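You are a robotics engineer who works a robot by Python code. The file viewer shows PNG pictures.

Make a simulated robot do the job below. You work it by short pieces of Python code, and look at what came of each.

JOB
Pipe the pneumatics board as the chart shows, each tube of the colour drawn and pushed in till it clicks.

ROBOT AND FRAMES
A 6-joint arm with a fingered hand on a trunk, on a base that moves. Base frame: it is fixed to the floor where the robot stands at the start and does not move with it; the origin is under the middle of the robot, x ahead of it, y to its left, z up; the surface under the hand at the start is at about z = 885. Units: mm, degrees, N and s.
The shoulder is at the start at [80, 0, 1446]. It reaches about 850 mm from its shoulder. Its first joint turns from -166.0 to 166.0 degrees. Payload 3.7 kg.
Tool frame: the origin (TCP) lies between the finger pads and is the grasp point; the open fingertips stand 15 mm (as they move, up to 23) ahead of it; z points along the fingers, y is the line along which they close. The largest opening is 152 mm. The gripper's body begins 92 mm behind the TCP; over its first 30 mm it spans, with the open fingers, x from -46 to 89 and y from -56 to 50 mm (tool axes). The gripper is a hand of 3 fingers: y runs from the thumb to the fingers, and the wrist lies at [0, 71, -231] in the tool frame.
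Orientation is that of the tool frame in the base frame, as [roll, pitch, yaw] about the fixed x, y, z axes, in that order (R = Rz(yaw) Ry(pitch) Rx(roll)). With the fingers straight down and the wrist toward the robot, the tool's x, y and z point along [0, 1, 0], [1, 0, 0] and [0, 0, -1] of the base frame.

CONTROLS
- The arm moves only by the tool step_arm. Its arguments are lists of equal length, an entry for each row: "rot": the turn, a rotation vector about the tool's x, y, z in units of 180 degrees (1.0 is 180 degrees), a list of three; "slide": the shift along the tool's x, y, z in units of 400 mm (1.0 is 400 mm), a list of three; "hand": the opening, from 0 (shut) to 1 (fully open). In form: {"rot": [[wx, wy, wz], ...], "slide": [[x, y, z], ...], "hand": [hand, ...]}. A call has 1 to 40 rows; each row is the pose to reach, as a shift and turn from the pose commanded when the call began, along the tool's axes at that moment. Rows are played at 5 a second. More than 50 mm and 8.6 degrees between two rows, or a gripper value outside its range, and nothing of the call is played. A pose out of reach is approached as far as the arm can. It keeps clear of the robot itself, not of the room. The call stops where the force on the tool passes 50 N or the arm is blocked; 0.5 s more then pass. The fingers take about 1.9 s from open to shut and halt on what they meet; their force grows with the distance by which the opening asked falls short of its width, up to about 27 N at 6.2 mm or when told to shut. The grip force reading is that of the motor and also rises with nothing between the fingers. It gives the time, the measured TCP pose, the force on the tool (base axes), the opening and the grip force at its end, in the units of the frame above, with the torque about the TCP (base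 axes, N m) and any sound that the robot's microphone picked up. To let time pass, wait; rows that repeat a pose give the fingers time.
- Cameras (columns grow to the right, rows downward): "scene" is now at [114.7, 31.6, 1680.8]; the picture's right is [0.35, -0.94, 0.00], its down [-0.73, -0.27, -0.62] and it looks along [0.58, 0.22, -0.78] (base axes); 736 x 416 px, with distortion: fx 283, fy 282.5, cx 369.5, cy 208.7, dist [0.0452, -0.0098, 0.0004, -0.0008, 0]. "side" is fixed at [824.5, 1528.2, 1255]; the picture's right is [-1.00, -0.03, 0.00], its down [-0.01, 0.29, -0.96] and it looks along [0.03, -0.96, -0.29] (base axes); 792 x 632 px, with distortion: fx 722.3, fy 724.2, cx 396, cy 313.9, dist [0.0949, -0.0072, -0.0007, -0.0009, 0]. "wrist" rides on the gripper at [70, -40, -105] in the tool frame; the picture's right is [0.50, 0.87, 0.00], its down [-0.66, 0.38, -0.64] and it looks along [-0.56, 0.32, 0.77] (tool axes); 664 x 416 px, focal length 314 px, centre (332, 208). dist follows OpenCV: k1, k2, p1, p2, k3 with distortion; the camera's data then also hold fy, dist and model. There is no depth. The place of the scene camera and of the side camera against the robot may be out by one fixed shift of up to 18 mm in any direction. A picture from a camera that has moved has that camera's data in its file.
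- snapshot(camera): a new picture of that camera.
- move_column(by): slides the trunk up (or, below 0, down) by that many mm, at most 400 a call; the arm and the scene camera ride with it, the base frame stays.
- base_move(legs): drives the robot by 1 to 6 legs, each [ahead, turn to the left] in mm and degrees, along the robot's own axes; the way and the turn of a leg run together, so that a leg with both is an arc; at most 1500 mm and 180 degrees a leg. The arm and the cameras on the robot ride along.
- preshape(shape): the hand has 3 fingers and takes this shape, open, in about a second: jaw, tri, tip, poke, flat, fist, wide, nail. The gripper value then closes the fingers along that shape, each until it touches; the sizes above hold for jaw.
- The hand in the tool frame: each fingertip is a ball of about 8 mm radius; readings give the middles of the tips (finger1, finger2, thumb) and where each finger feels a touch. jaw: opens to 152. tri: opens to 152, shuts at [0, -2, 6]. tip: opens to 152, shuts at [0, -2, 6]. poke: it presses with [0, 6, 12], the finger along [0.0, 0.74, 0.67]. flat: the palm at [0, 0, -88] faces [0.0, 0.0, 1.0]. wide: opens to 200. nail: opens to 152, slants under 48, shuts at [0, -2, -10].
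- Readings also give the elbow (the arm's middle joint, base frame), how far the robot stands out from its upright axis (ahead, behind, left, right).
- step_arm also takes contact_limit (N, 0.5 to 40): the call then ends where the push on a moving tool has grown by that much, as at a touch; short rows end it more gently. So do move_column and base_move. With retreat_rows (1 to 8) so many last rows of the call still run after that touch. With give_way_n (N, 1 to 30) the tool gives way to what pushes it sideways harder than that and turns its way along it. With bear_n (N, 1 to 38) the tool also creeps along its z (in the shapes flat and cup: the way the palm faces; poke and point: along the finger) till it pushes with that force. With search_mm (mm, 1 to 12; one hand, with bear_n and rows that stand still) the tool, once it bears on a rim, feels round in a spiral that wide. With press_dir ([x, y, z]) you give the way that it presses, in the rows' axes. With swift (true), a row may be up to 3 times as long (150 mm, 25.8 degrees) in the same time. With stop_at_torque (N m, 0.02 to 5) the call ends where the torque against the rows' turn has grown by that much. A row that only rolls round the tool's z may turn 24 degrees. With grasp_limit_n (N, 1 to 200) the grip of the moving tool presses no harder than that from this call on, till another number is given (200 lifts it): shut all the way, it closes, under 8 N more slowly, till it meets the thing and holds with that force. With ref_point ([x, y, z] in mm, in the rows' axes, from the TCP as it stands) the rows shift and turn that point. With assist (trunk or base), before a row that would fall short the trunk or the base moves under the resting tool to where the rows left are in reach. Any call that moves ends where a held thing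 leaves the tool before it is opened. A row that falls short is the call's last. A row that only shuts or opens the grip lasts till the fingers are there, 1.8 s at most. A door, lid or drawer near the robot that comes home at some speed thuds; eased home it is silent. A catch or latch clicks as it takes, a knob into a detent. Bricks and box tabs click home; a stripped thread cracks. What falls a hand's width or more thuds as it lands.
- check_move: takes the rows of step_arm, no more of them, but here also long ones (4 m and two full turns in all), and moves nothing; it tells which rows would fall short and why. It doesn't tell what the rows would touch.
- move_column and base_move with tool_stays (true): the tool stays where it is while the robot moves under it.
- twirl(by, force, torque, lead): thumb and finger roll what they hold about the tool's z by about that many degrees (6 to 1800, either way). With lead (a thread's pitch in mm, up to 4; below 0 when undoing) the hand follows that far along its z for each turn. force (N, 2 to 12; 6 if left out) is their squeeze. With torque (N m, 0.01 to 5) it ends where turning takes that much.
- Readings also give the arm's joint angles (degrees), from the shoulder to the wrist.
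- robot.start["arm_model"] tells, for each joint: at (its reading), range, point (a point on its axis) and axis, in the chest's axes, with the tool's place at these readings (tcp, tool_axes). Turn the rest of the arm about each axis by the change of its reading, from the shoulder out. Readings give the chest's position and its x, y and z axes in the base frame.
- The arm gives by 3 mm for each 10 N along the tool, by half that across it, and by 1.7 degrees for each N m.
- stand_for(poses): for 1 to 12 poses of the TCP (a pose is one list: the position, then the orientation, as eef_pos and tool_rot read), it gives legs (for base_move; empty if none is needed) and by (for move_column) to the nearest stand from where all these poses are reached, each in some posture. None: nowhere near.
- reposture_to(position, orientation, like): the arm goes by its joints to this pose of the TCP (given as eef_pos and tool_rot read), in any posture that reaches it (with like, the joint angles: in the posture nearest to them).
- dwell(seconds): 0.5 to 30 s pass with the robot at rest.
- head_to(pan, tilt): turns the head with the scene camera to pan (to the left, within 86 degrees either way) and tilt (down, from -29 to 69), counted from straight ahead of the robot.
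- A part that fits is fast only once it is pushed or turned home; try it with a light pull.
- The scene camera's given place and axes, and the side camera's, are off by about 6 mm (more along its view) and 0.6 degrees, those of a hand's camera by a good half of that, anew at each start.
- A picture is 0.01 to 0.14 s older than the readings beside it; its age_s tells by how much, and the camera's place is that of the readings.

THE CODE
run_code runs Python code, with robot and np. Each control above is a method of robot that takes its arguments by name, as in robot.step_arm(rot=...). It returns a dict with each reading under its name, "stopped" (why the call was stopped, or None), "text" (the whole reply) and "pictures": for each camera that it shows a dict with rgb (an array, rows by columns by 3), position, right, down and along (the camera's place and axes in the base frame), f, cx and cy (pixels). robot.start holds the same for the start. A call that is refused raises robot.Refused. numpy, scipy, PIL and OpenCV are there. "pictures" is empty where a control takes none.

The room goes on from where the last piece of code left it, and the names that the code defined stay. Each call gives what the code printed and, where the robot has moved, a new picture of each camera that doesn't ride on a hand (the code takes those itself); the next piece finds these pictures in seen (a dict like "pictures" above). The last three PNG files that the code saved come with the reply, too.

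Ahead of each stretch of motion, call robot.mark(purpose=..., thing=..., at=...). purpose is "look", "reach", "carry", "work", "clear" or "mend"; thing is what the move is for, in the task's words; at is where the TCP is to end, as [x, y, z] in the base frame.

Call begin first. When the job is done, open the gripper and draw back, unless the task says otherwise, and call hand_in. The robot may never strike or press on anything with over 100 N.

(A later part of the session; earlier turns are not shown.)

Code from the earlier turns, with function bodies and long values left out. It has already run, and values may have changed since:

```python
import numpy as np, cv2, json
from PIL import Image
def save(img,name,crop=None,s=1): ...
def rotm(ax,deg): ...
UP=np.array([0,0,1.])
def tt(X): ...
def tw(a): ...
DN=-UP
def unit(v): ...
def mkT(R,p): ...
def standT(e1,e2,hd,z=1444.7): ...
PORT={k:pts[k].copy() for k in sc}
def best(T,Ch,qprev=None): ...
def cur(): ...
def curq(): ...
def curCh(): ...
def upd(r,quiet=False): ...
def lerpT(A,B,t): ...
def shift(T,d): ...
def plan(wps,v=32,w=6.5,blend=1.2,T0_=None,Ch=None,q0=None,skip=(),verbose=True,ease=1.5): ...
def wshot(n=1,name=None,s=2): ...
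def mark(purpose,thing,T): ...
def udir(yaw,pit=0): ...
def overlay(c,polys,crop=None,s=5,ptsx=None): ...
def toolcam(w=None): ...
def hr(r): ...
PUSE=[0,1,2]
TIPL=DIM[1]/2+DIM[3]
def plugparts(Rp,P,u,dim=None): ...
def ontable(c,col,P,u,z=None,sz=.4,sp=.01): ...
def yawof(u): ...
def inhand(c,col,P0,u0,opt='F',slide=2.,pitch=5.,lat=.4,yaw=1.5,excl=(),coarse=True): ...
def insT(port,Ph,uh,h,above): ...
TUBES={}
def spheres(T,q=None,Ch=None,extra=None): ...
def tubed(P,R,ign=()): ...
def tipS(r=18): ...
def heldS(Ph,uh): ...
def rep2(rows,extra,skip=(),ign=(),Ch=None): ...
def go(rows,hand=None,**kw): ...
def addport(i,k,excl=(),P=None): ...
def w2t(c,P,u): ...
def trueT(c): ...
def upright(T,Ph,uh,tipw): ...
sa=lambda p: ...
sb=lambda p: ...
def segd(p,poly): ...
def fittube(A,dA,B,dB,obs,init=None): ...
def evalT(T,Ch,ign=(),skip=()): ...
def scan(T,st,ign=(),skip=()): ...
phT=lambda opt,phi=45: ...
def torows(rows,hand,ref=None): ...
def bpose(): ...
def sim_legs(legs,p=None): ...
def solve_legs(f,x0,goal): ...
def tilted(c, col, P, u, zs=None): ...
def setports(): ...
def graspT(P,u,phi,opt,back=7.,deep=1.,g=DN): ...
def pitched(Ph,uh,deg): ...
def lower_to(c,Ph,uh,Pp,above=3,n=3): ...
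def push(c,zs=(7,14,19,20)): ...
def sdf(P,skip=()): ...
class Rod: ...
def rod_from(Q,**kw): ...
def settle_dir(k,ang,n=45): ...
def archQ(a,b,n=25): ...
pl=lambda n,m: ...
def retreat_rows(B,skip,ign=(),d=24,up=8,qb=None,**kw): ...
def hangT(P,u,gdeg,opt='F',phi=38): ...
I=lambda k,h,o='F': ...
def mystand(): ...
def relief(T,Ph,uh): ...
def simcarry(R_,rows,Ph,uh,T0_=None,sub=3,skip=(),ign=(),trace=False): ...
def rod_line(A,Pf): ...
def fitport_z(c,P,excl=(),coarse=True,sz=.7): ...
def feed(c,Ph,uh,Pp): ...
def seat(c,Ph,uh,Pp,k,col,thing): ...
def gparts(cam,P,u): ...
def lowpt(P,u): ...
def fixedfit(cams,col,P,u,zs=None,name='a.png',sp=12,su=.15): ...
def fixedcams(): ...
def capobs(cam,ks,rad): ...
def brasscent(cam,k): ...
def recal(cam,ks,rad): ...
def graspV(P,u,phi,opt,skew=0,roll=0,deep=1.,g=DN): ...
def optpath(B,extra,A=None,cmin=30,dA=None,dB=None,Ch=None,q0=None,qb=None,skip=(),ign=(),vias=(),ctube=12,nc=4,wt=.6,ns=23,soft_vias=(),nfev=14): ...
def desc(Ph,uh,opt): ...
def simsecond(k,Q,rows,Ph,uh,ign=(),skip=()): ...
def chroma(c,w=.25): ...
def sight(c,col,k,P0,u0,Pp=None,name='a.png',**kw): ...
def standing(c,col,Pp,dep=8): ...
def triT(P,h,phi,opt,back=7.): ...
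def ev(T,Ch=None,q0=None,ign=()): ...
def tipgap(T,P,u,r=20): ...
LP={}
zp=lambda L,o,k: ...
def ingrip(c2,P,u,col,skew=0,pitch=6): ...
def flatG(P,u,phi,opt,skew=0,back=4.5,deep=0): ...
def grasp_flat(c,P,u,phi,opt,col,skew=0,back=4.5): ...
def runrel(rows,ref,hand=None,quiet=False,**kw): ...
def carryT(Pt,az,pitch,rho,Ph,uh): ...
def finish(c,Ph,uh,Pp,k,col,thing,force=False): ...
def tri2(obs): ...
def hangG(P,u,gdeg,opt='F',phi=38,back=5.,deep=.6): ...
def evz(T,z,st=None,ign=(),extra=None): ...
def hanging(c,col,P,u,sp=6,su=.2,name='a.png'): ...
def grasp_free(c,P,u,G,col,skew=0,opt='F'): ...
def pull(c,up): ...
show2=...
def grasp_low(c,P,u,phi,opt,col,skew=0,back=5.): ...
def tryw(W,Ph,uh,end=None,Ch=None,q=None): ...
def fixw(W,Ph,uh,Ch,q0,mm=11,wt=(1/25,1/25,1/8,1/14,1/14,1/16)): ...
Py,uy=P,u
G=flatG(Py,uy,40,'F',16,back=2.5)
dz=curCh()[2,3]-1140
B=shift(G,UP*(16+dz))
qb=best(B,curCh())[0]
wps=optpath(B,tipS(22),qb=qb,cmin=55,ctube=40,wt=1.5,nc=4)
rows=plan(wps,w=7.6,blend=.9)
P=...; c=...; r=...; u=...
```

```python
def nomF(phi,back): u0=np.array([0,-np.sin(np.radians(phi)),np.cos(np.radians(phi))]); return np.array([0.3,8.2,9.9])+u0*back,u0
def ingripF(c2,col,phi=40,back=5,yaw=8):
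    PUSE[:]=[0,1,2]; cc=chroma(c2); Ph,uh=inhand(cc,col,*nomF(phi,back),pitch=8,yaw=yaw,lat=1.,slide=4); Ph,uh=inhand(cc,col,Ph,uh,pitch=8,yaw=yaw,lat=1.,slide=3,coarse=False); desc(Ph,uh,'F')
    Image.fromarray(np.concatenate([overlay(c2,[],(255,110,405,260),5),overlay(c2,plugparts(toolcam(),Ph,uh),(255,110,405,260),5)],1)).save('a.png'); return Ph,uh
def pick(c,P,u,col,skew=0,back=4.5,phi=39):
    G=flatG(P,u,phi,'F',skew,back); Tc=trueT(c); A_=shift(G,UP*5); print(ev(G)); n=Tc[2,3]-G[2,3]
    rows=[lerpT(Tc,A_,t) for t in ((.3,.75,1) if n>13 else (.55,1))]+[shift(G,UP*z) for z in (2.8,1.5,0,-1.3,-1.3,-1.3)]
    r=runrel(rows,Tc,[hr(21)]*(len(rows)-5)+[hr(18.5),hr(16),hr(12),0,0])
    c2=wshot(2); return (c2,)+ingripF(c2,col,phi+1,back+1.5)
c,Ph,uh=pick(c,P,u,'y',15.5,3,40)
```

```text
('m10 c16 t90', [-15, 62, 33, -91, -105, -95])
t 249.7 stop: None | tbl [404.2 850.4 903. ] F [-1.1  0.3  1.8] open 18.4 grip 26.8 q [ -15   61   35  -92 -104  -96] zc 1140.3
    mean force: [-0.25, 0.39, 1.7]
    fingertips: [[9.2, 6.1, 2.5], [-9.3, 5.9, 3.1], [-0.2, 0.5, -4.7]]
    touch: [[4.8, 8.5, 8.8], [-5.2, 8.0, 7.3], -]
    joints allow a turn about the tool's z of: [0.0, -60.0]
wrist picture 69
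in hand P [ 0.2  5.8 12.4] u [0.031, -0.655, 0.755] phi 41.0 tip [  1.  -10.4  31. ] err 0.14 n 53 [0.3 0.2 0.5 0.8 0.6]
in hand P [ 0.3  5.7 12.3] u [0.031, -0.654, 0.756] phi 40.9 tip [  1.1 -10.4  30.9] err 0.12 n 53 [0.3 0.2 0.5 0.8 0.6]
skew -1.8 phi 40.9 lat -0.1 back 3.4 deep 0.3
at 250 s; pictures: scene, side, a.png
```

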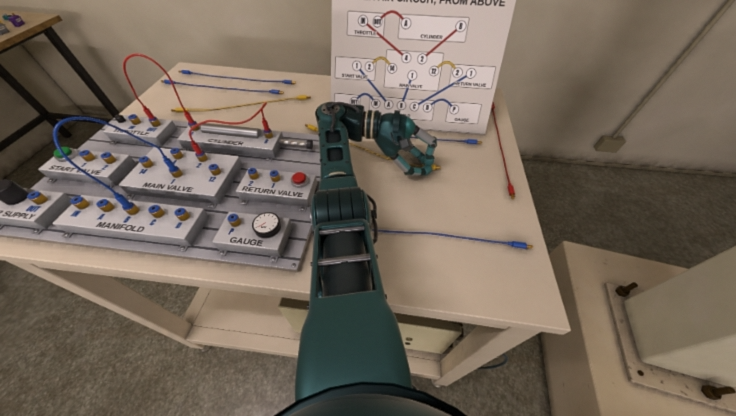

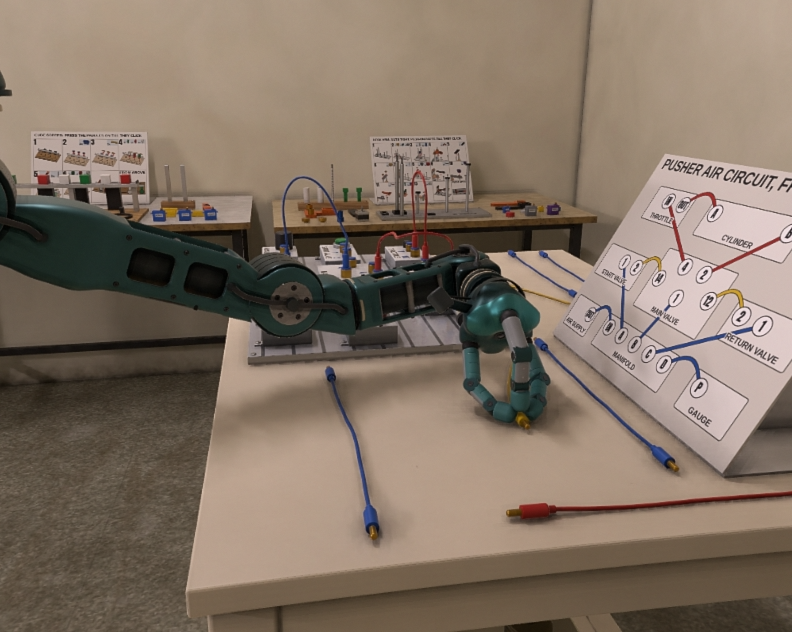

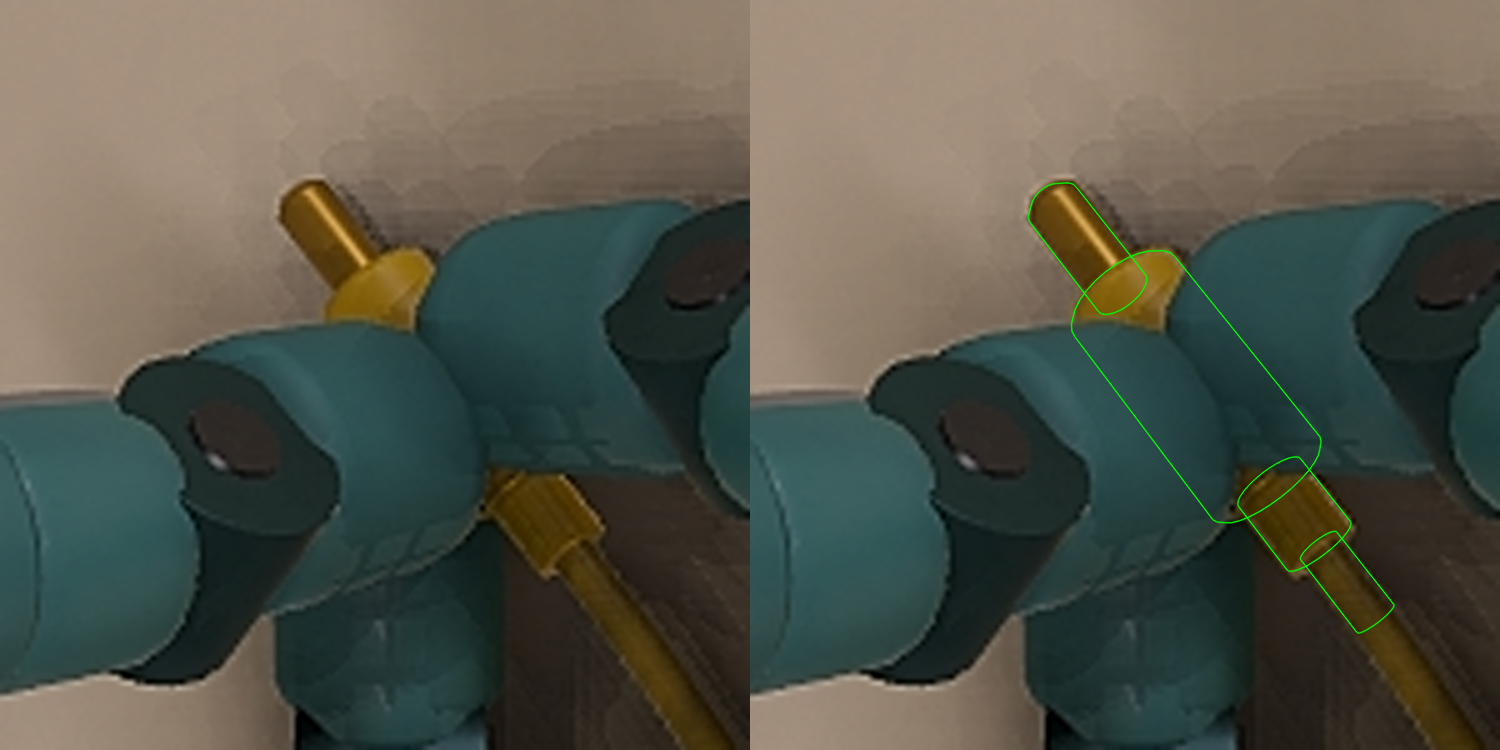

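```python
def tabins(k,hs,Ph,uh,zs,phs=(3,10,16)):
    for h in hs:
        out=[]
        for ph in phs:
            T=insT(PORT[k],*pitched(Ph,uh,ph),h,-15); P_,R_=spheres(T); A_=tt(P_); d=sdf(P_,(k,))-R_
            out.append('c%d(%d) t%d'%(d.min(),np.argmin(d),tubed(P_,R_).min()))
        qs=[]
        for z in zs:
            Ch=standT(*mystand(),z); qs.append((z,min(round(best(insT(PORT[k],*pitched(Ph,uh,ph),h,ab),Ch)[1]) for ph in (phs[0],phs[-1]) for ab in (-15,11))))
        print(k,h,out,qs)
tabins('R2',(-130,-120,-64,-56,-48,-40),Ph,uh,(1300,1340,1380,1420,1460))
```

```text
R2 -130 ['c9(10) t50', 'c4(10) t57', 'c0(10) t61'] [(1300, -17), (1340, -10), (1380, -3), (1420, 5), (1460, 12)]
R2 -120 ['c2(10) t43', 'c2(10) t49', 'c0(10) t55'] [(1300, -16), (1340, -9), (1380, -2), (1420, 6), (1460, 13)]
R2 -64 ['c3(10) t4', 'c3(10) t9', 'c0(10) t13'] [(1300, -2), (1340, 5), (1380, 12), (1420, 4), (1460, -99)]
R2 -56 ['c9(10) t-1', 'c4(10) t2', 'c0(10) t8'] [(1300, 2), (1340, 8), (1380, -99), (1420, -99), (1460, -99)]
R2 -48 ['c10(10) t-8', 'c5(10) t-2', 'c0(10) t3'] [(1300, 6), (1340, -99), (1380, -99), (1420, -99), (1460, -99)]
R2 -40 ['c12(10) t-12', 'c7(10) t-9', 'c2(10) t-2'] [(1300, -99), (1340, -99), (1380, -99), (1420, -99), (1460, -99)]
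at 250 s; pictures: none, as the robot has not moved
```

```python
Ph2,uh2=pitched(Ph,uh,8)
dz=1390-curCh()[2,3]; Ch2=shift(curCh(),UP*dz); T1=shift(cur(),UP*dz); Hv=insT(PORT['R2'],Ph2,uh2,-64,11)
W=[((440,800,1215),-72,12,-8),((520,690,1275),-30,20,-30),((660,540,1245),10,25,-50),((705,455,1135),2,38,-52),((645,460,1055),-2,60,-56),((552,473,1008),-3,82,-59)]
W2=fixw(W,Ph2,uh2,Ch2,curq(),mm=9,wt=(1/12,1/25,1/5,1/14,1/14,1/20)); Ts=tryw(W2,Ph2,uh2,Hv,Ch2)
rows=plan([(T,'J',42 if i<4 else 34) for i,T in enumerate(Ts)]+[(Hv,'J',20)],T0_=T1,Ch=Ch2,w=7.5,blend=1.5,skip=('R2',)); rep2(rows,heldS(Ph2,uh2),skip=('R2',))
A,dA=relief(cur(),Ph,uh); R_=rod_line(A,LP['yL_r'][0]); R_=simcarry(R_,[shift(cur(),UP*dz*t) for t in np.arange(1,9)/8]+rows,Ph2,uh2,skip=('R2',),trace=True); print(R_.txt())
print([tt(X[-1]).round().astype(int).tolist() for X in R_.tr[4::2]])
```

```text
((440.0, 800.0, 1215.0), -72.0, 12.0, -8.0) ([-17, 51, 92, -74, -104, -135], 11)
((519.0, 687.0, 1275.0), -34.0, 8.0, -28.0) ([-30, 43, 138, -58, -105, -153], 9)
((655.0, 474.0, 1245.0), -3.0, 10.0, -21.0) ([-65, 39, 138, -62, -106, -157], 9)
((702.0, 432.0, 1135.0), -4.0, 23.0, -44.0) ([-69, 19, 138, -56, -106, -113], 9)
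((644.0, 457.0, 1055.0), 1.0, 50.0, -61.0) ([-40, 15, 127, -15, -107, -95], 8)
((551.0, 470.0, 1008.0), -0.0, 79.0, -55.0) ([-23, 38, 77, 5, -106, -103], 9)
end ([-20, 45, 55, 9, -99, -97], 16)
rows 33 min margin 8@21 min clear 18@32 max dq 14 max step [44.3  8. ] end q [-20  45  55   9 -99 -97]
 path [[404, 850, 1153], [427, 807, 1208], [480, 729, 1262], [551, 619, 1278], [645, 488, 1252], [690, 442, 1139], [634, 462, 1058], [544, 477, 1008], [517, 487, 982]]
 clear [218, 223, 238, 261, 289, 315, 332, 332, 331, 332, 332, 326, 317, 312, 307, 301, 289, 268, 240, 211, 180, 153, 130, 110, 93, 81, 73, 60, 45, 32, 22, 18, 18]
 tubes [208, 218, 244, 278, 316, 319, 316, 311, 307, 307, 304, 293, 275, 261, 255, 244, 221, 197, 173, 157, 146, 138, 135, 136, 136, 109, 82, 64, 45, 23, 6, -1, -2]
 free end [[290, 532, 891], [305, 573, 891], [333, 640, 895], [408, 706, 901], [524, 665, 953], [618, 592, 966], [721, 485, 943], [782, 430, 846], [743, 446, 795], [773, 446, 813], [779, 447, 833]]
[772. 448. 843.] yaw -6 pitch 54 top 1015
[[300, 561, 889], [313, 601, 888], [328, 630, 888], [335, 641, 888], [406, 705, 888], [478, 699, 918], [524, 666, 940], [573, 640, 957], [618, 593, 953], [666, 534, 944], [720, 485, 930], [762, 449, 885], [782, 430, 833], [764, 434, 801], [743, 446, 782], [761, 446, 782], [778, 445, 801], [784, 446, 818], [786, 446, 822]]
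at 250 s; pictures: none, as the robot has not moved
```

```python
W=[((440,800,1220),-72,12,-8),((520,690,1292),-30,12,-30),((660,500,1272),0,12,-30),((705,440,1145),0,26,-46),((645,458,1055),0,52,-59),((552,472,1008),-2,80,-57)]
W2=fixw(W,Ph2,uh2,Ch2,curq(),mm=8,wt=(1/10,1/25,1/4,1/14,1/14,1/20)); Ts=tryw(W2,Ph2,uh2,Hv,Ch2)
mk=lambda **k:plan([(T,'J',42 if i<4 else 34) for i,T in enumerate(Ts)]+[(Hv,'J',20)],w=7.5,blend=1.5,skip=('R2',),**k)
rows=mk(T0_=T1,Ch=Ch2)
mark('carry','yellow tube to return valve port 2',Hv)
r=upd(robot.move_column(by=dz))
if not r['stopped'] and r['gripper_force']>20:
    rows=mk(); r=go(rows,0)
    if r and not r['stopped']:
        c=wshot(3); Ph,uh,Pp=sight(c,'y','R2',Ph2,uh2); desc(Ph,uh,'F')
```

```text
((440.0, 800.0, 1220.0), -72.0, 12.0, -8.0) ([-17, 52, 92, -75, -104, -136], 11)
((520.0, 688.0, 1292.0), -32.0, 7.0, -28.0) ([-29, 45, 139, -56, -107, -157], 8)
((660.0, 493.0, 1272.0), -7.0, 8.0, -20.0) ([-67, 44, 139, -70, -107, -164], 8)
((704.0, 432.0, 1145.0), -2.0, 22.0, -42.0) ([-68, 21, 139, -55, -107, -118], 8)
((645.0, 458.0, 1055.0), 1.0, 50.0, -60.0) ([-40, 16, 127, -15, -107, -96], 8)
((552.0, 472.0, 1008.0), -2.0, 80.0, -56.0) ([-23, 38, 79, 5, -107, -100], 8)
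end ([-20, 45, 55, 9, -99, -97], 16)
rows 33 min margin 7@14 min clear 18@32 max dq 13 max step [42.   8.2] end q [-20  45  55   9 -99 -97]
t 253.1 stop: None | tbl [ 404.2  850.2 1151.5] F [ 0.5 -0.4 -0.5] open 18.4 grip 27.4 q [ -15   61   34  -92 -104  -95] zc 1389.9
    fingertips: [[9.2, 6.1, 2.5], [-9.3, 5.9, 3.1], [-0.2, 0.5, -4.7]]
    touch: [[5.5, 8.2, 9.0], [-5.7, 7.9, 8.1], -]
rows 33 min margin 7@15 min clear 18@32 max dq 13 max step [42.   8.2] end q [-20  45  55   9 -99 -97]
t 260.3 stop: None | tbl [516.2 486.4 984.2] F [-0.  -0.1  0.6] open 14.9 grip 27.3 q [-20  46  54   9 -99 -97] zc 1389.8
    fingertips: [[10.6, 6.1, 3.5], [-9.3, 5.9, 3.1], [0.4, 0.1, -3.3]]
    touch: [[5.8, 7.6, 7.7], [-4.7, 6.6, 7.8], -]
    joints allow a turn about the tool's z of: [30.0, -80.0]
wrist picture 70
in hand P [ 0.3  4.7 11.4] u [0.004, -0.851, 0.525] phi 58.3 tip [  0.3 -16.3  24.3] err 0.10 n 47 [0.3 0.2 0.4 1.3 1. ]
in hand P [ 0.2  4.8 11.4] u [0.008, -0.855, 0.519] phi 58.7 tip [  0.4 -16.3  24.2] err 0.11 n 49 [0.3 0.2 0.4 1.3 1. ]
port [522.1 476.2 943.6] map [522.4 476.2 942.7] err 0.14 n 145 | tip-port [-4.2  3.1 12.6] tilt [-5.8  8. ]
skew -0.5 phi 58.7 lat -0.2 back 3.7 deep 0.5
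at 260 s; pictures: scene, side, a.png
```

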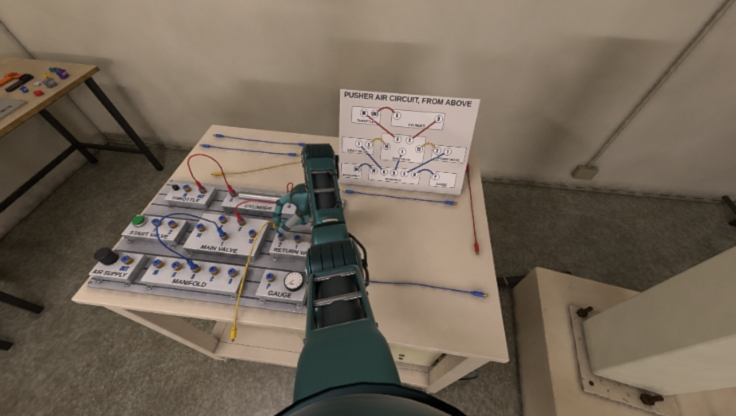

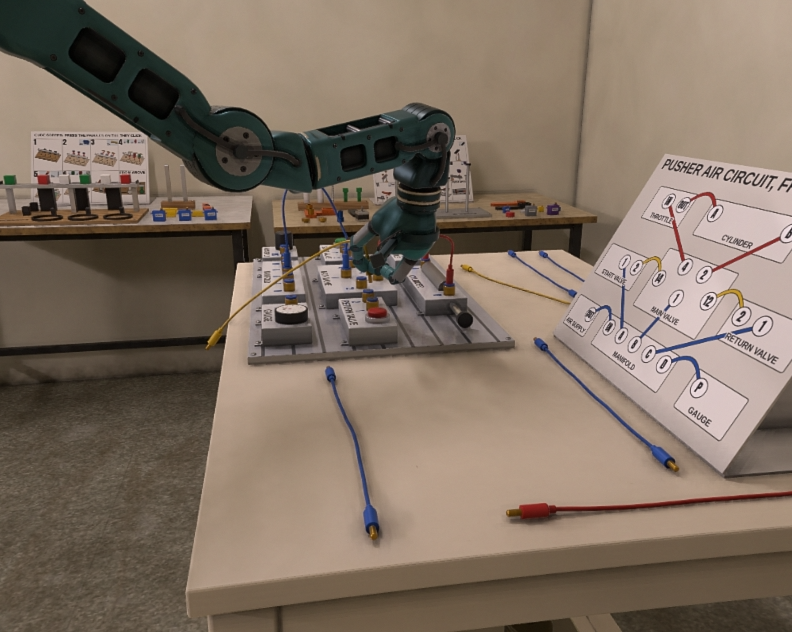

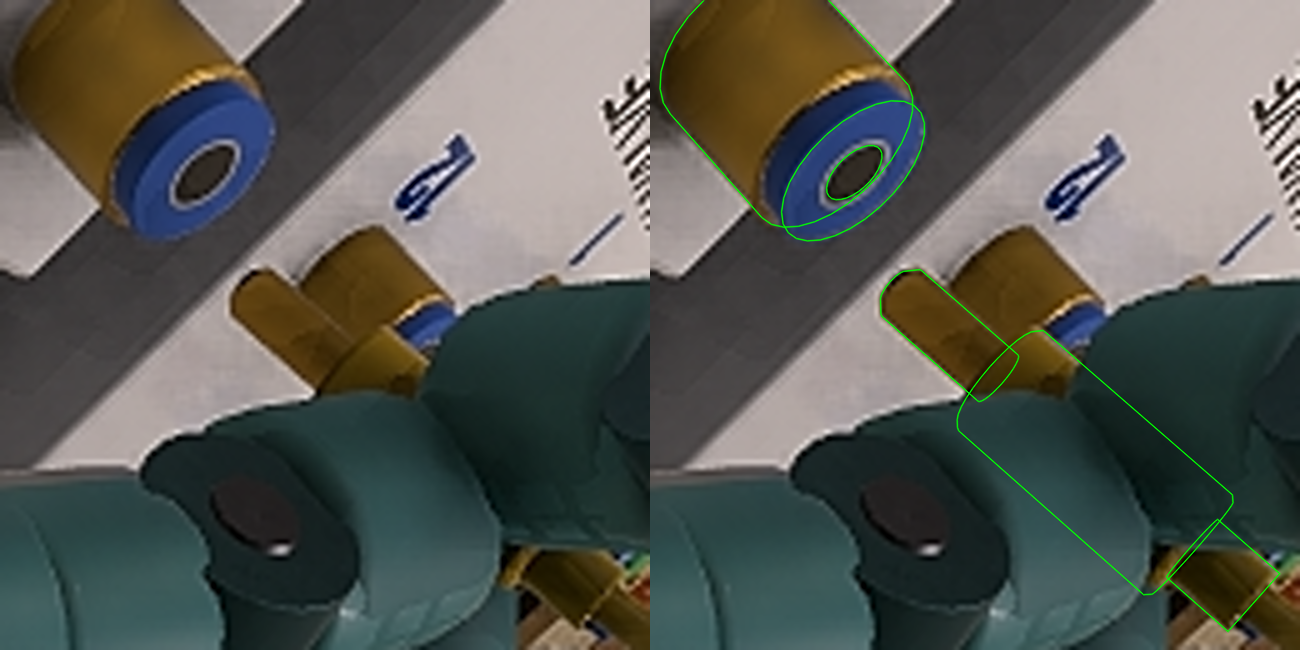

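```python
THS=np.array([[0,-10,-8,9.],[0,-21,-14,10],[0,-33,-30,10],[0,-45,-46,12]])
def shutclear(T,k):
    P_,R_=spheres(T,extra=THS); d=sdf(P_,(k,))-R_; d[10:13]=99; i=np.argmin(d); return 'shut c%.0f(%d) thumb %s t%.0f'%(d.min(),i,d[-4:].round().tolist(),tubed(P_,R_).min())
Tc=trueT(c); B=upright(Tc,Ph,uh,Pp+UP*4); print('h',yawof(B[:3,2]))
for yaw in (0,4):
    Bb=mkT(rotm(UP,yaw)@B[:3,:3],np.zeros(3)); Bb[:3,3]=Pp+UP*4-Bb[:3,:3]@(Ph+uh*TIPL)
    for dz in (0,19,26): T=shift(Bb,DN*dz); print(yaw,dz,ev(T),shutclear(T,'R2'))
```

```text
h -62.956312180082996
0 0 ('m19 c20 t0', [-16, 49, 40, 18, -92, -101]) shut c15(46) thumb [24.0, 15.0, 15.0, 23.0] t0
0 19 ('m12 c4 t14', [-16, 51, 32, 18, -87, -103]) shut c4(46) thumb [12.0, 4.0, 7.0, 7.0] t15
0 26 ('m8 c0 t21', [-16, 52, 28, 19, -84, -104]) shut c1(47) thumb [10.0, 3.0, 1.0, 2.0] t21
4 0 ('m8 c22 t-2', [-16, 55, 28, 18, -88, -107]) shut c16(46) thumb [25.0, 16.0, 18.0, 26.0] t-3
4 19 None shut c6(46) thumb [13.0, 6.0, 8.0, 10.0] t13
4 26 None shut c2(47) thumb [10.0, 3.0, 2.0, 6.0] t19
at 260 s; pictures: none, as the robot has not moved
```

```python
c,Ph,uh,Pp,ok=finish(c,Ph,uh,Pp,'R2','y','yellow tube into return valve port 2')
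```

```text
t 261.6 stop: None | tbl [516.8 487.7 973.8] F [ 0.3  0.  -0.8] open 12.5 grip 26.6 q [ -16   49   41   19  -93 -101] zc 1389.8
    fingertips: [[8.8, 5.0, 4.1], [-9.5, 6.1, 4.3], [0.1, 1.4, -2.4]]
    touch: [[4.9, 6.8, 8.7], [-4.8, 6.9, 8.0], -]
    joints allow a turn about the tool's z of: [10.0, -70.0]
wrist picture 71
in hand P [ 0.4  4.3 11.7] u [-0.028, -0.835, 0.55] phi 56.7 tip [ -0.3 -16.3  25.2] err 0.23 n 49 [0.3 0.2 0.4 1.1 0.9]
in hand P [ 0.5  4.3 11.6] u [-0.033, -0.831, 0.555] phi 56.3 tip [ -0.3 -16.2  25.3] err 0.26 n 49 [0.3 0.2 0.4 1.1 0.9]
port [521.8 478.2 942.5] map [522.4 476.2 942.7] err 0.27 n 124 | tip-port [-0.5 -1.3  4. ] tilt [-1.  -3.5]
t 263.7 stop: stopped in row 8: the force on the tool changed by as much as was asked; the commanded pose now lies on the row's line, as far along as the tool got | tbl [515.8 487.6 963.3] F [ 0.1 -0.7  0.6] open 12.2 grip 27.0 q [ -17   52   32   16  -90 -101] zc 1389.7
    fingertips: [[8.8, 5.0, 4.1], [-9.5, 6.1, 4.3], [0.1, 1.4, -2.4]]
    touch: [[4.9, 6.1, 8.4], [-4.7, 7.0, 8.9], -]
    joints allow a turn about the tool's z of: [0.0, -70.0]
    stopped in row 8: the force on the tool changed by as much as was asked; the commanded pose now lies on the row's line, as far along as the tool got
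wrist picture 72
stem depth about 7.2
t 264.7 stop: None | tbl [515.5 487.6 952.6] F [ 0.4  0.1 16.7] open 12.4 grip 27.2 q [ -17   56   20   16  -82 -104] zc 1390.7
    fingertips: [[10.1, 6.4, 4.0], [-9.5, 6.1, 4.3], [0.1, 1.4, -2.4]]
    touch: [[4.9, 7.4, 8.6], [-4.7, 7.0, 8.8], -]
    joints allow a turn about the tool's z of: [0.0, -70.0]
    heard: snap
wrist picture 73
moved [  0.1   0.5 -11.4]
t 265.8 stop: None | tbl [516.8 487.6 953.6] F [ 0.7  3.1 -0.1] open 11.5 grip 27.0 q [ -17   54   28   15  -87 -102] zc 1390.5
    fingertips: [[10.2, 5.7, 5.3], [-9.5, 6.1, 4.3], [0.1, 1.4, -2.4]]
    touch: [[5.3, 7.0, 8.9], [-4.7, 6.6, 8.2], -]
    joints allow a turn about the tool's z of: [0.0, -70.0]
wrist picture 74
moved [ 1.6 -0.4  1.8]
seated True
at 266 s; pictures: scene, side, a.png, b.png
```

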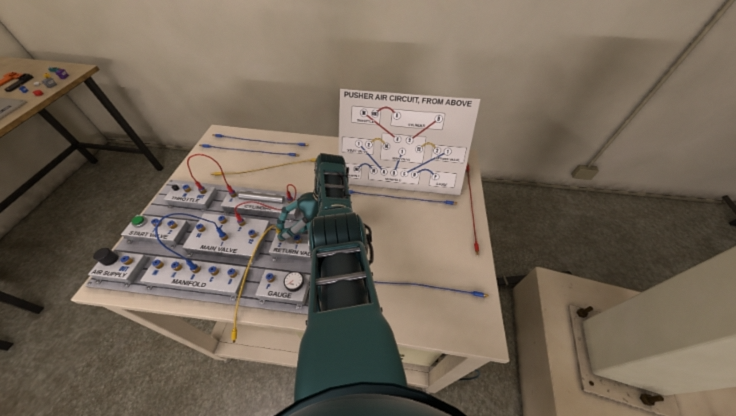

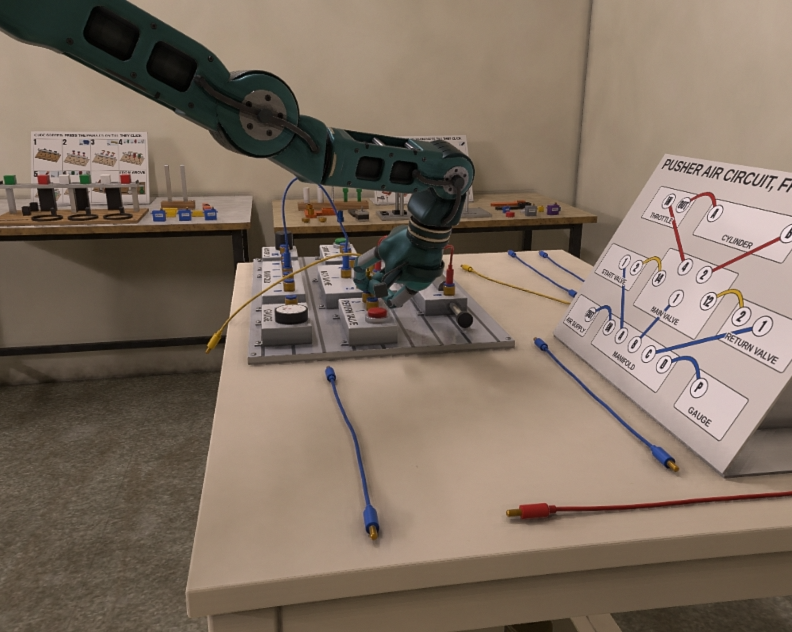

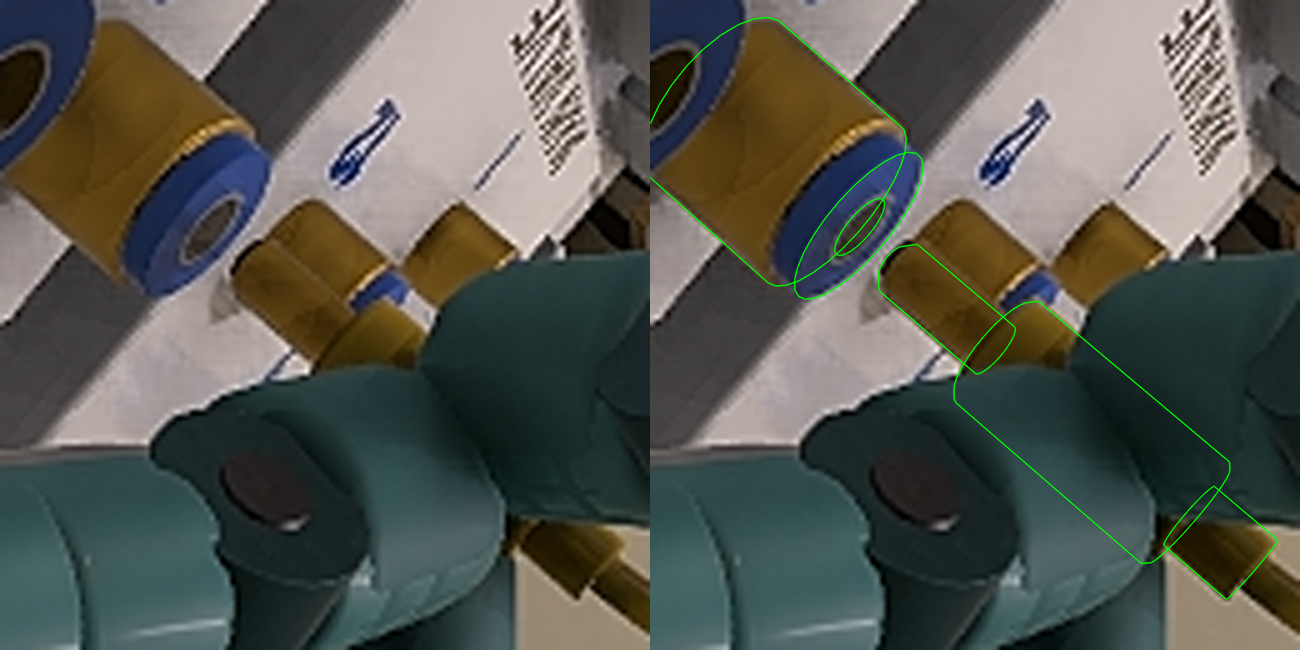

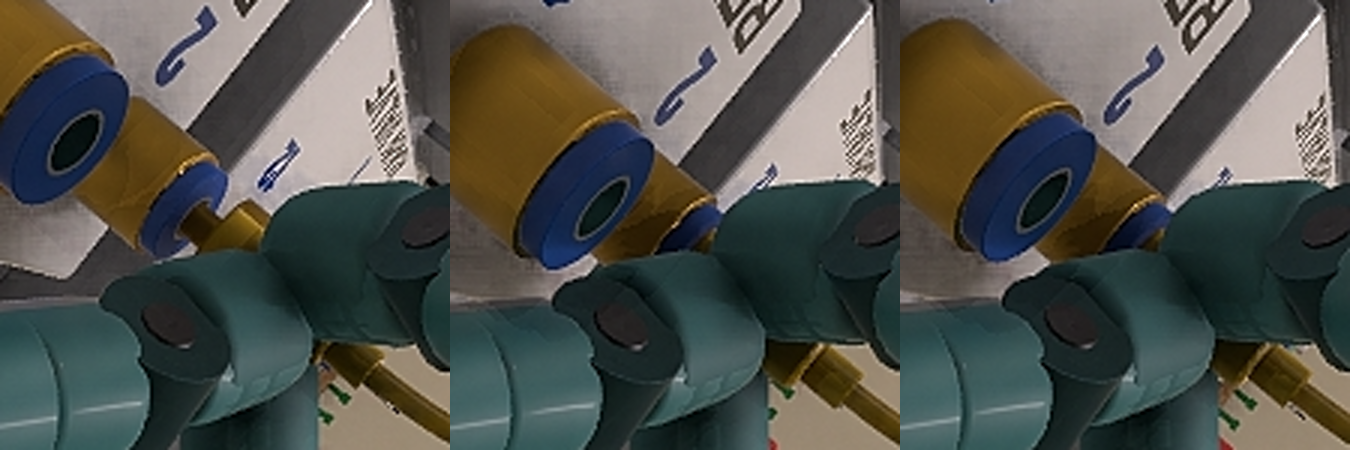

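```python
cams=fixedcams(); cams[0]=recal(cams[0],['SUP','IN','A','C','D','S1','S2','M14','TI','P'],5)
P=tri2([(cams[0],(234,333)),(cams[1],(213,341))])
Pf,uf=fixedfit(cams,'y',P,udir(-8,54),su=.2)
save(cams[0]['rgb'],'b.png',(140,190,320,350),5); save(cams[1]['rgb'],'c.png',(200,160,400,360),4)
for z in (1390,1420,1450,1475):
    print(z,[(phi,g,evz(hangG(Pf,uf,g,phi=phi),z,extra=tipS(20))) for phi in (39,43) for g in (160,172,184)])
tabins('M12',(165,180,195,210),*nomF(42,4),(1390,1420,1450,1475),(0,4,8))
```

```text
recal 8 [-9.08, 4.83, 4.24, 0.16, 0.07, 0.05] res 0.08
recal 8 [-0.81, -0.02, 2.12, 0.09, -0.04, 0.05] res 0.05
tri [765.1 418.2 852.9] [ 0.1  1.3  0.9 -0.3]
plug at [764.5 417.5 854.1] yaw -10.8 pitch 55.3
1390 [(39, 160, 'm5 c-4'), (39, 172, 'm1 c1'), (39, 184, 'm0 c1'), (43, 160, 'm5 c-2'), (43, 172, 'm2 c3'), (43, 184, 'm1 c3')]
1420 [(39, 160, 'm10 c-4'), (39, 172, 'm7 c1'), (39, 184, 'm4 c1'), (43, 160, 'm11 c-2'), (43, 172, 'm8 c3'), (43, 184, 'm6 c3')]
1450 [(39, 160, 'm17 c-4'), (39, 172, 'm13 c1'), (39, 184, 'm10 c1'), (43, 160, 'm18 c-2'), (43, 172, 'm14 c3'), (43, 184, 'm12 c3')]
1475 [(39, 160, 'm23 c-4'), (39, 172, 'm18 c1'), (39, 184, 'm15 c1'), (43, 160, 'm24 c-2'), (43, 172, 'm19 c3'), (43, 184, 'm17 c3')]
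M12 165 ['c11(10) t0', 'c8(10) t0', 'c3(39) t-3'] [(1390, 12), (1420, 19), (1450, 15), (1475, -99)]
M12 180 ['c11(10) t7', 'c8(10) t8', 'c5(10) t8'] [(1390, 7), (1420, 13), (1450, 19), (1475, 23)]
M12 195 ['c11(10) t29', 'c8(10) t31', 'c5(10) t33'] [(1390, 4), (1420, 10), (1450, 16), (1475, 21)]
M12 210 ['c11(10) t38', 'c8(10) t41', 'c5(10) t44'] [(1390, 3), (1420, 8), (1450, 14), (1475, 20)]
at 266 s; pictures: a.png, b.png, c.png
```

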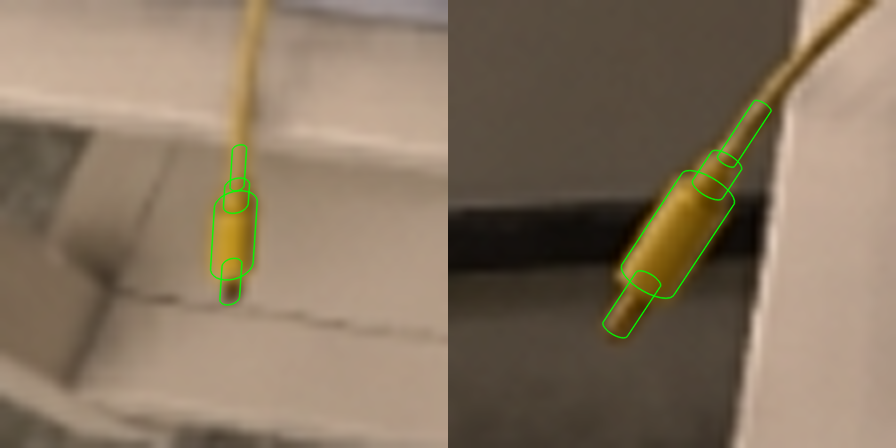

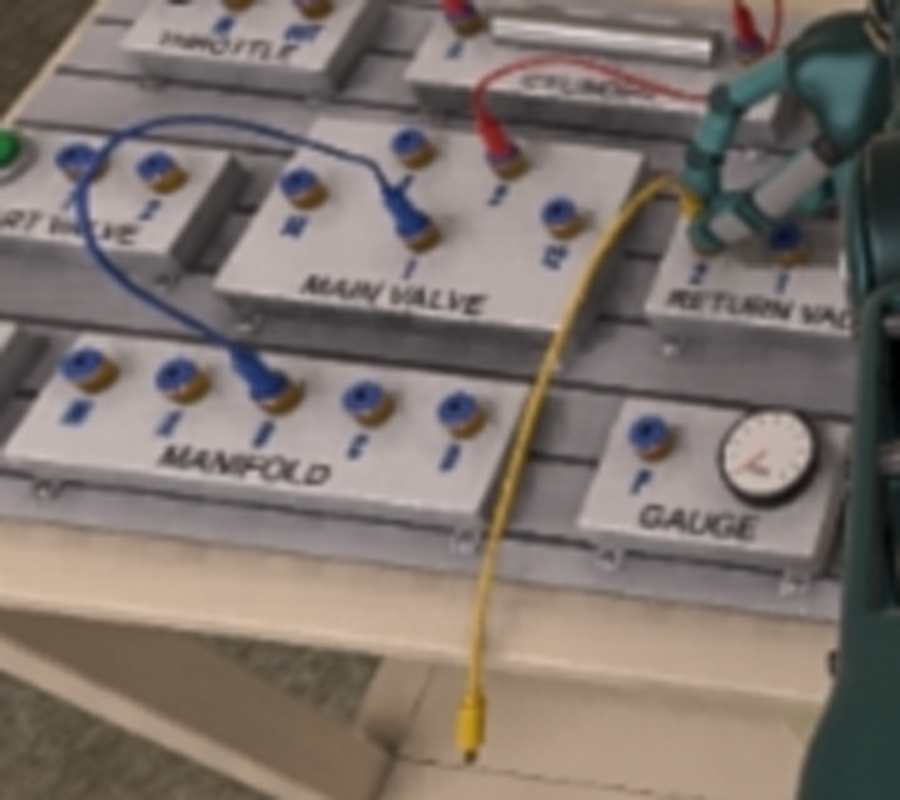

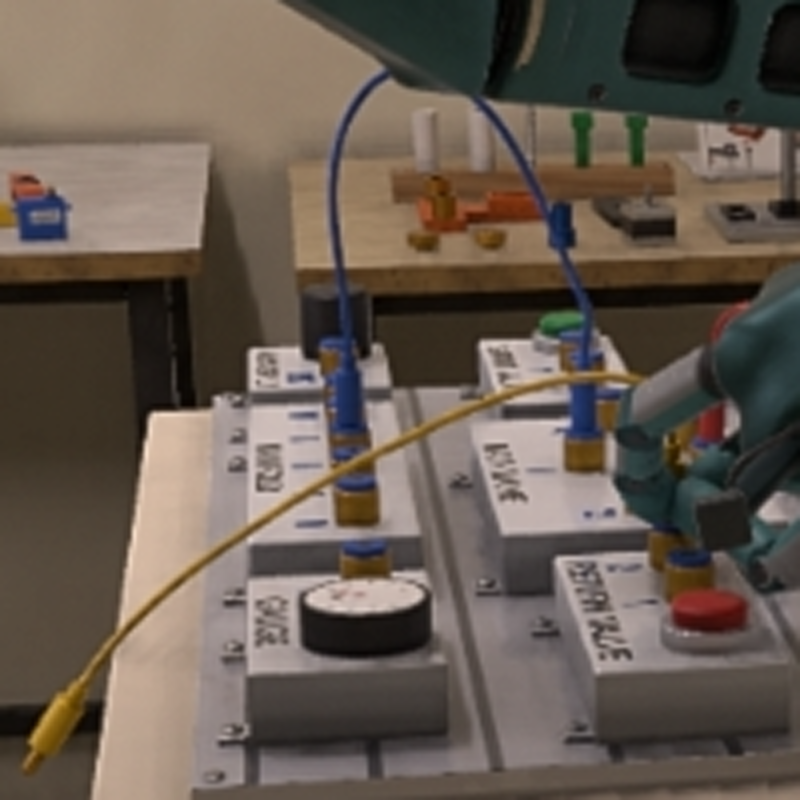

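```python
ps=zp([(385,185),(370,162),(320,145),(260,127),(200,118),(140,128),(95,160),(80,205),(95,255),(150,300),(225,345)],(140,190),5)
pd=zp([(585,340),(585,310),(565,260),(530,180),(500,125),(475,95),(385,75),(350,110),(335,170),(335,250),(345,320)],(200,160),4)
TUBES['b1']=fittube(PORT['M1']+UP*31,UP,PORT['B']+UP*31,UP,[(cams[0],ps),(cams[1],pd)])
ps=zp([(680,185),(655,187),(615,225),(570,310),(530,420),(495,540),(478,630),(472,685)],(140,190),5)
pd=zp([(635,380),(570,378),(480,405),(380,450),(280,510),(190,575),(120,635),(90,675)],(200,160),4)
init=tw(np.array([[528,470,1003],[570,455,1000],[630,440,965],[690,428,920],[735,422,888]],float))
TUBES['y']=fittube(PORT['R2']+UP*31,UP,Pf-uf*19,-uf,[(cams[0],ps),(cams[1],pd)],init=init)
T=cur(); gh=T[:3,2].copy(); gh[2]=0; gh=unit(gh)
rel=[shift(T,UP*3.5-gh*1),shift(T,UP*9-gh*6),shift(T,UP*19-gh*15),shift(T,UP*26-gh*21)]; rep2(rel,tipS(18),('R2',))
dz=1455-curCh()[2,3]; Ch2=shift(curCh(),UP*dz); T1=shift(rel[-1],UP*dz)
G=hangG(Pf,uf,178,phi=43); gv=unit(G[:3,2]-uf*(uf@G[:3,2])); B=shift(G,-gv*24-uf*2); print(ev(G,Ch2,q0=np.array([-60,20,80,20,-100,60])),ev(B,Ch2))
qb=best(B,Ch2)[0]; print(qb)
wps=optpath(B,tipS(22),A=T1,Ch=Ch2,qb=qb,dB=gv,cmin=40,ctube=30,wt=2.5,nc=5,nfev=22)
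rows=plan(wps,T0_=T1,Ch=Ch2,w=7.3,blend=.8); rep2(rows,tipS(20))
```

```text
tube [[539, 318, 974], [543, 323, 1010], [556, 317, 1044], [573, 296, 1077], [597, 275, 1096], [629, 266, 1081], [642, 273, 1045], [642, 286, 1004]] len 305 cost 24
tube [[522, 476, 974], [535, 462, 996], [569, 448, 992], [606, 441, 977], [640, 435, 961], [673, 429, 940], [704, 424, 918], [734, 422, 893]] len 295 cost 12
 path [[516, 488, 957], [514, 493, 963], [510, 501, 973], [507, 506, 980]]
 clear [1, 2, 9, 13]
 tubes [8, 8, 5, 5]
('m14 c17 t16', [-56, 19, 71, 30, -101, 59]) ('m11 c40 t31', [-58, 16, 77, 31, -104, 63])
[ -58.2   16.2   77.5   30.5 -103.7   63. ]
rows 21 min margin 7@8 min clear 28@20 max dq 12 max step [35.  8.] end q [ -58   16   77   31 -104   63]
 path [[508, 502, 1045], [527, 442, 1057], [574, 376, 1048], [654, 341, 1013], [741, 357, 971], [798, 399, 920], [798, 421, 885]]
 clear [50, 47, 50, 52, 54, 61, 74, 65, 56, 43, 40, 42, 40, 47, 41, 40, 40, 38, 33, 29, 28]
 tubes [30, 32, 31, 30, 30, 31, 34, 32, 44, 37, 47, 46, 42, 42, 40, 37, 33, 31, 26, 21, 20]
at 266 s; pictures: none, as the robot has not moved
```

```python
mark('clear','yellow tube, seated in return valve port 2',rel[-1])
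r=go(rel,[hr(16),hr(18),hr(20),hr(20)])
mark('reach','free end of the yellow tube',G)
r=upd(robot.move_column(by=dz))
rows=plan(wps,w=7.3,blend=.8); r=go(rows,hr(20))
if r and not r['stopped']:
    cams=fixedcams(); P1,u1=fixedfit(cams[1:],'y',Pf,uf,name='b.png',sp=5)
    c=wshot(2); P,u=hanging(c,'y',Pf,uf)
```

```text
t 267.1 stop: None | tbl [506.1 505.2 980.9] F [ 0.2 -0.6  0.4] open 24.6 grip 0.1 q [ -15   53   36   15  -94 -102] zc 1390.1
    fingertips: [[18.1, 10.2, 7.5], [-17.8, 9.6, 6.3], [0.1, -19.7, 7.1]]
    joints allow a turn about the tool's z of: [10.0, -70.0]
t 268.4 stop: None | tbl [ 507.5  506.3 1046.2] F [-0.5  0.3 -0.1] open 24.6 grip 0.0 q [ -15   52   37   15  -95 -102] zc 1452.2
    fingertips: [[18.1, 10.2, 7.5], [-17.8, 9.6, 6.3], [0.1, -19.7, 7.1]]
rows 21 min margin 6@8 min clear 28@20 max dq 12 max step [35.  8.] end q [ -58   16   78   31 -104   63]
t 273.1 stop: None | tbl [788.5 420.  880.2] F [-0.4  0.5 -0.6] open 24.6 grip 0.1 q [ -58   17   77   30 -104   63] zc 1452.2
    fingertips: [[18.1, 10.2, 7.5], [-17.8, 9.6, 6.3], [0.1, -19.7, 7.1]]
    joints allow a turn about the tool's z of: [100.0, -30.0]
plug at [764.6 420.9 853.5] yaw -16.8 pitch 54.7
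wrist picture 75
plug at [765.1 420.2 852.4] yaw -12.0 pitch 55.4 err 0.13 n 87 [0.6 0.3 0.9 1.4 0.4]
at 273 s; pictures: scene, side, b.png, a.png
```

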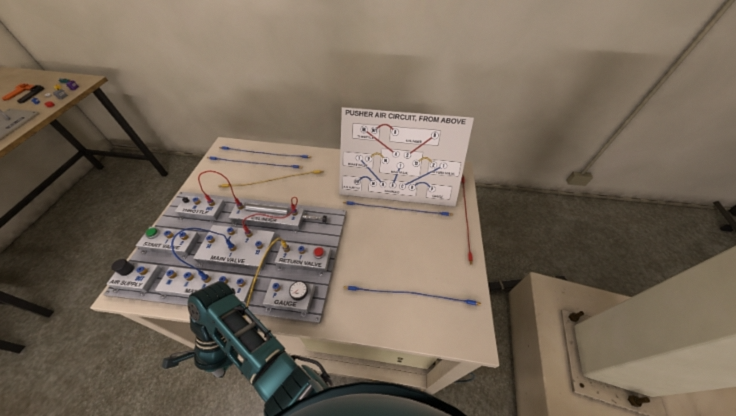

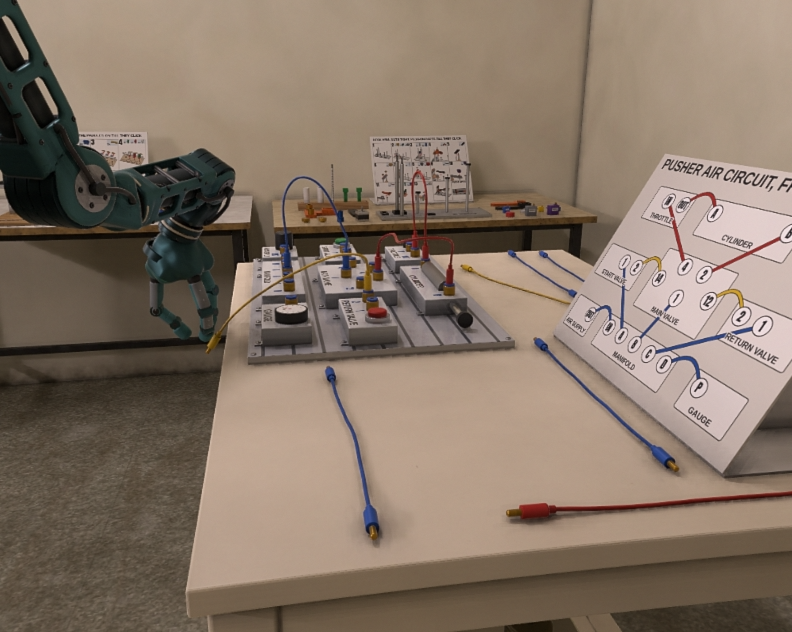

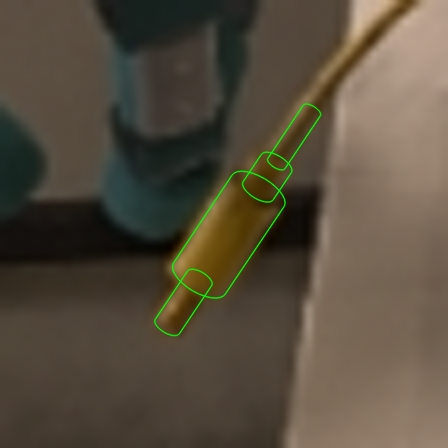

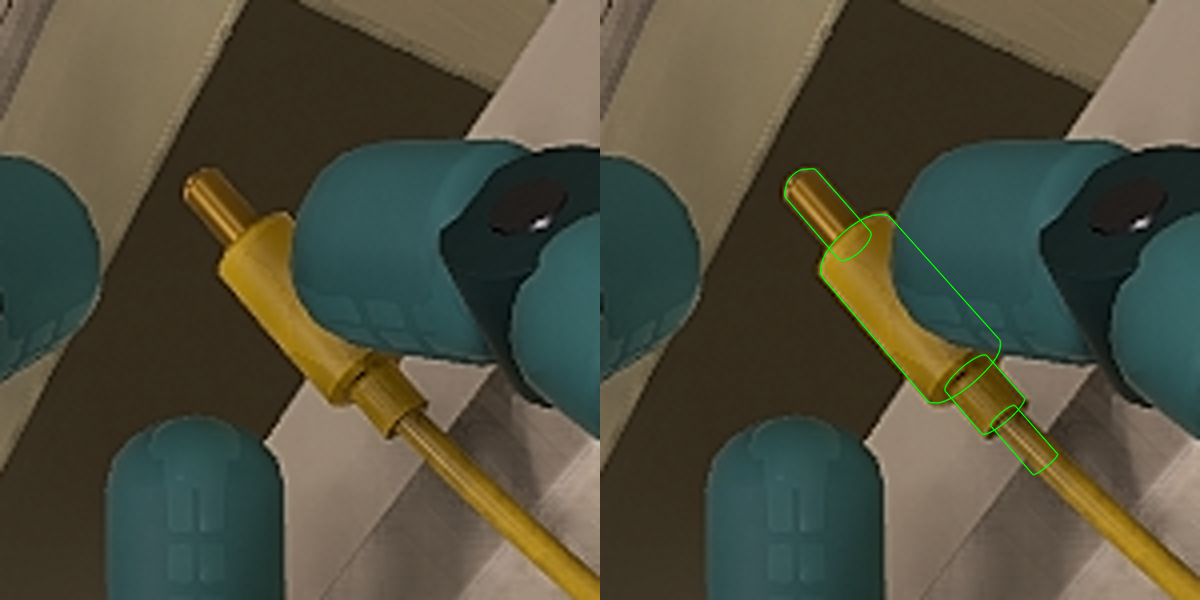

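```python
def pickhang(c,P,u,g,col,phi=42,back=6.5):
    G=hangG(P,u,g,phi=phi,back=back,deep=.6); Tc=trueT(c); print(ev(G))
    r=runrel([lerpT(Tc,G,t) for t in (.2,.55,.85,1,1,1,1)],Tc,[hr(20)]*4+[hr(15),0,0])
    c2=wshot(2); return (c2,)+ingripF(c2,col,phi,back-1)
c,Ph,uh=pickhang(c,P,u,177,'y')
Ph2,uh2=pitched(Ph,uh,3)
tabins('M12',(160,170,180,190),Ph,uh,(1452,),(0,4,8))
```

```text
('m13 c16 t13', [-55, 18, 71, 31, -102, 59])
t 275.8 stop: None | tbl [770.  421.9 865.7] F [-0.2 -0.4 -0.3] open 13.3 grip 26.8 q [ -55   18   72   31 -102   59] zc 1452.2
    mean force: [0.01, -0.11, 0.04]
    fingertips: [[10.4, 6.2, 5.3], [-11.8, 5.2, 5.2], [-0.2, -4.3, -0.2]]
    touch: [[5.7, 5.9, 4.4], [-5.8, 5.7, 4.7], [-0.3, -0.9, 5.6]]
    joints allow a turn about the tool's z of: [100.0, -240.0]
wrist picture 76
in hand P [-2.1  3.9 13.7] u [-0.005, -0.622, 0.783] phi 38.5 tip [ -2.2 -11.4  33. ] err 0.13 n 46 [0.3 0.3 0.5 0.8 0.6]
in hand P [-2.   3.8 13.4] u [-0.007, -0.62, 0.785] phi 38.3 tip [ -2.2 -11.4  32.8] err 0.16 n 46 [0.3 0.3 0.5 0.8 0.6]
skew 0.4 phi 38.3 lat 1.9 back 5.5 deep 1.2
M12 160 ['c16(10) t6', 'c13(10) t3', 'c10(10) t1'] [(1452, -99)]
M12 170 ['c16(10) t7', 'c13(10) t2', 'c10(10) t-2'] [(1452, 17)]
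M12 180 ['c16(10) t10', 'c13(10) t9', 'c10(10) t7'] [(1452, 19)]
M12 190 ['c16(10) t11', 'c13(10) t8', 'c10(10) t6'] [(1452, 16)]
at 276 s; pictures: scene, side, a.png
```

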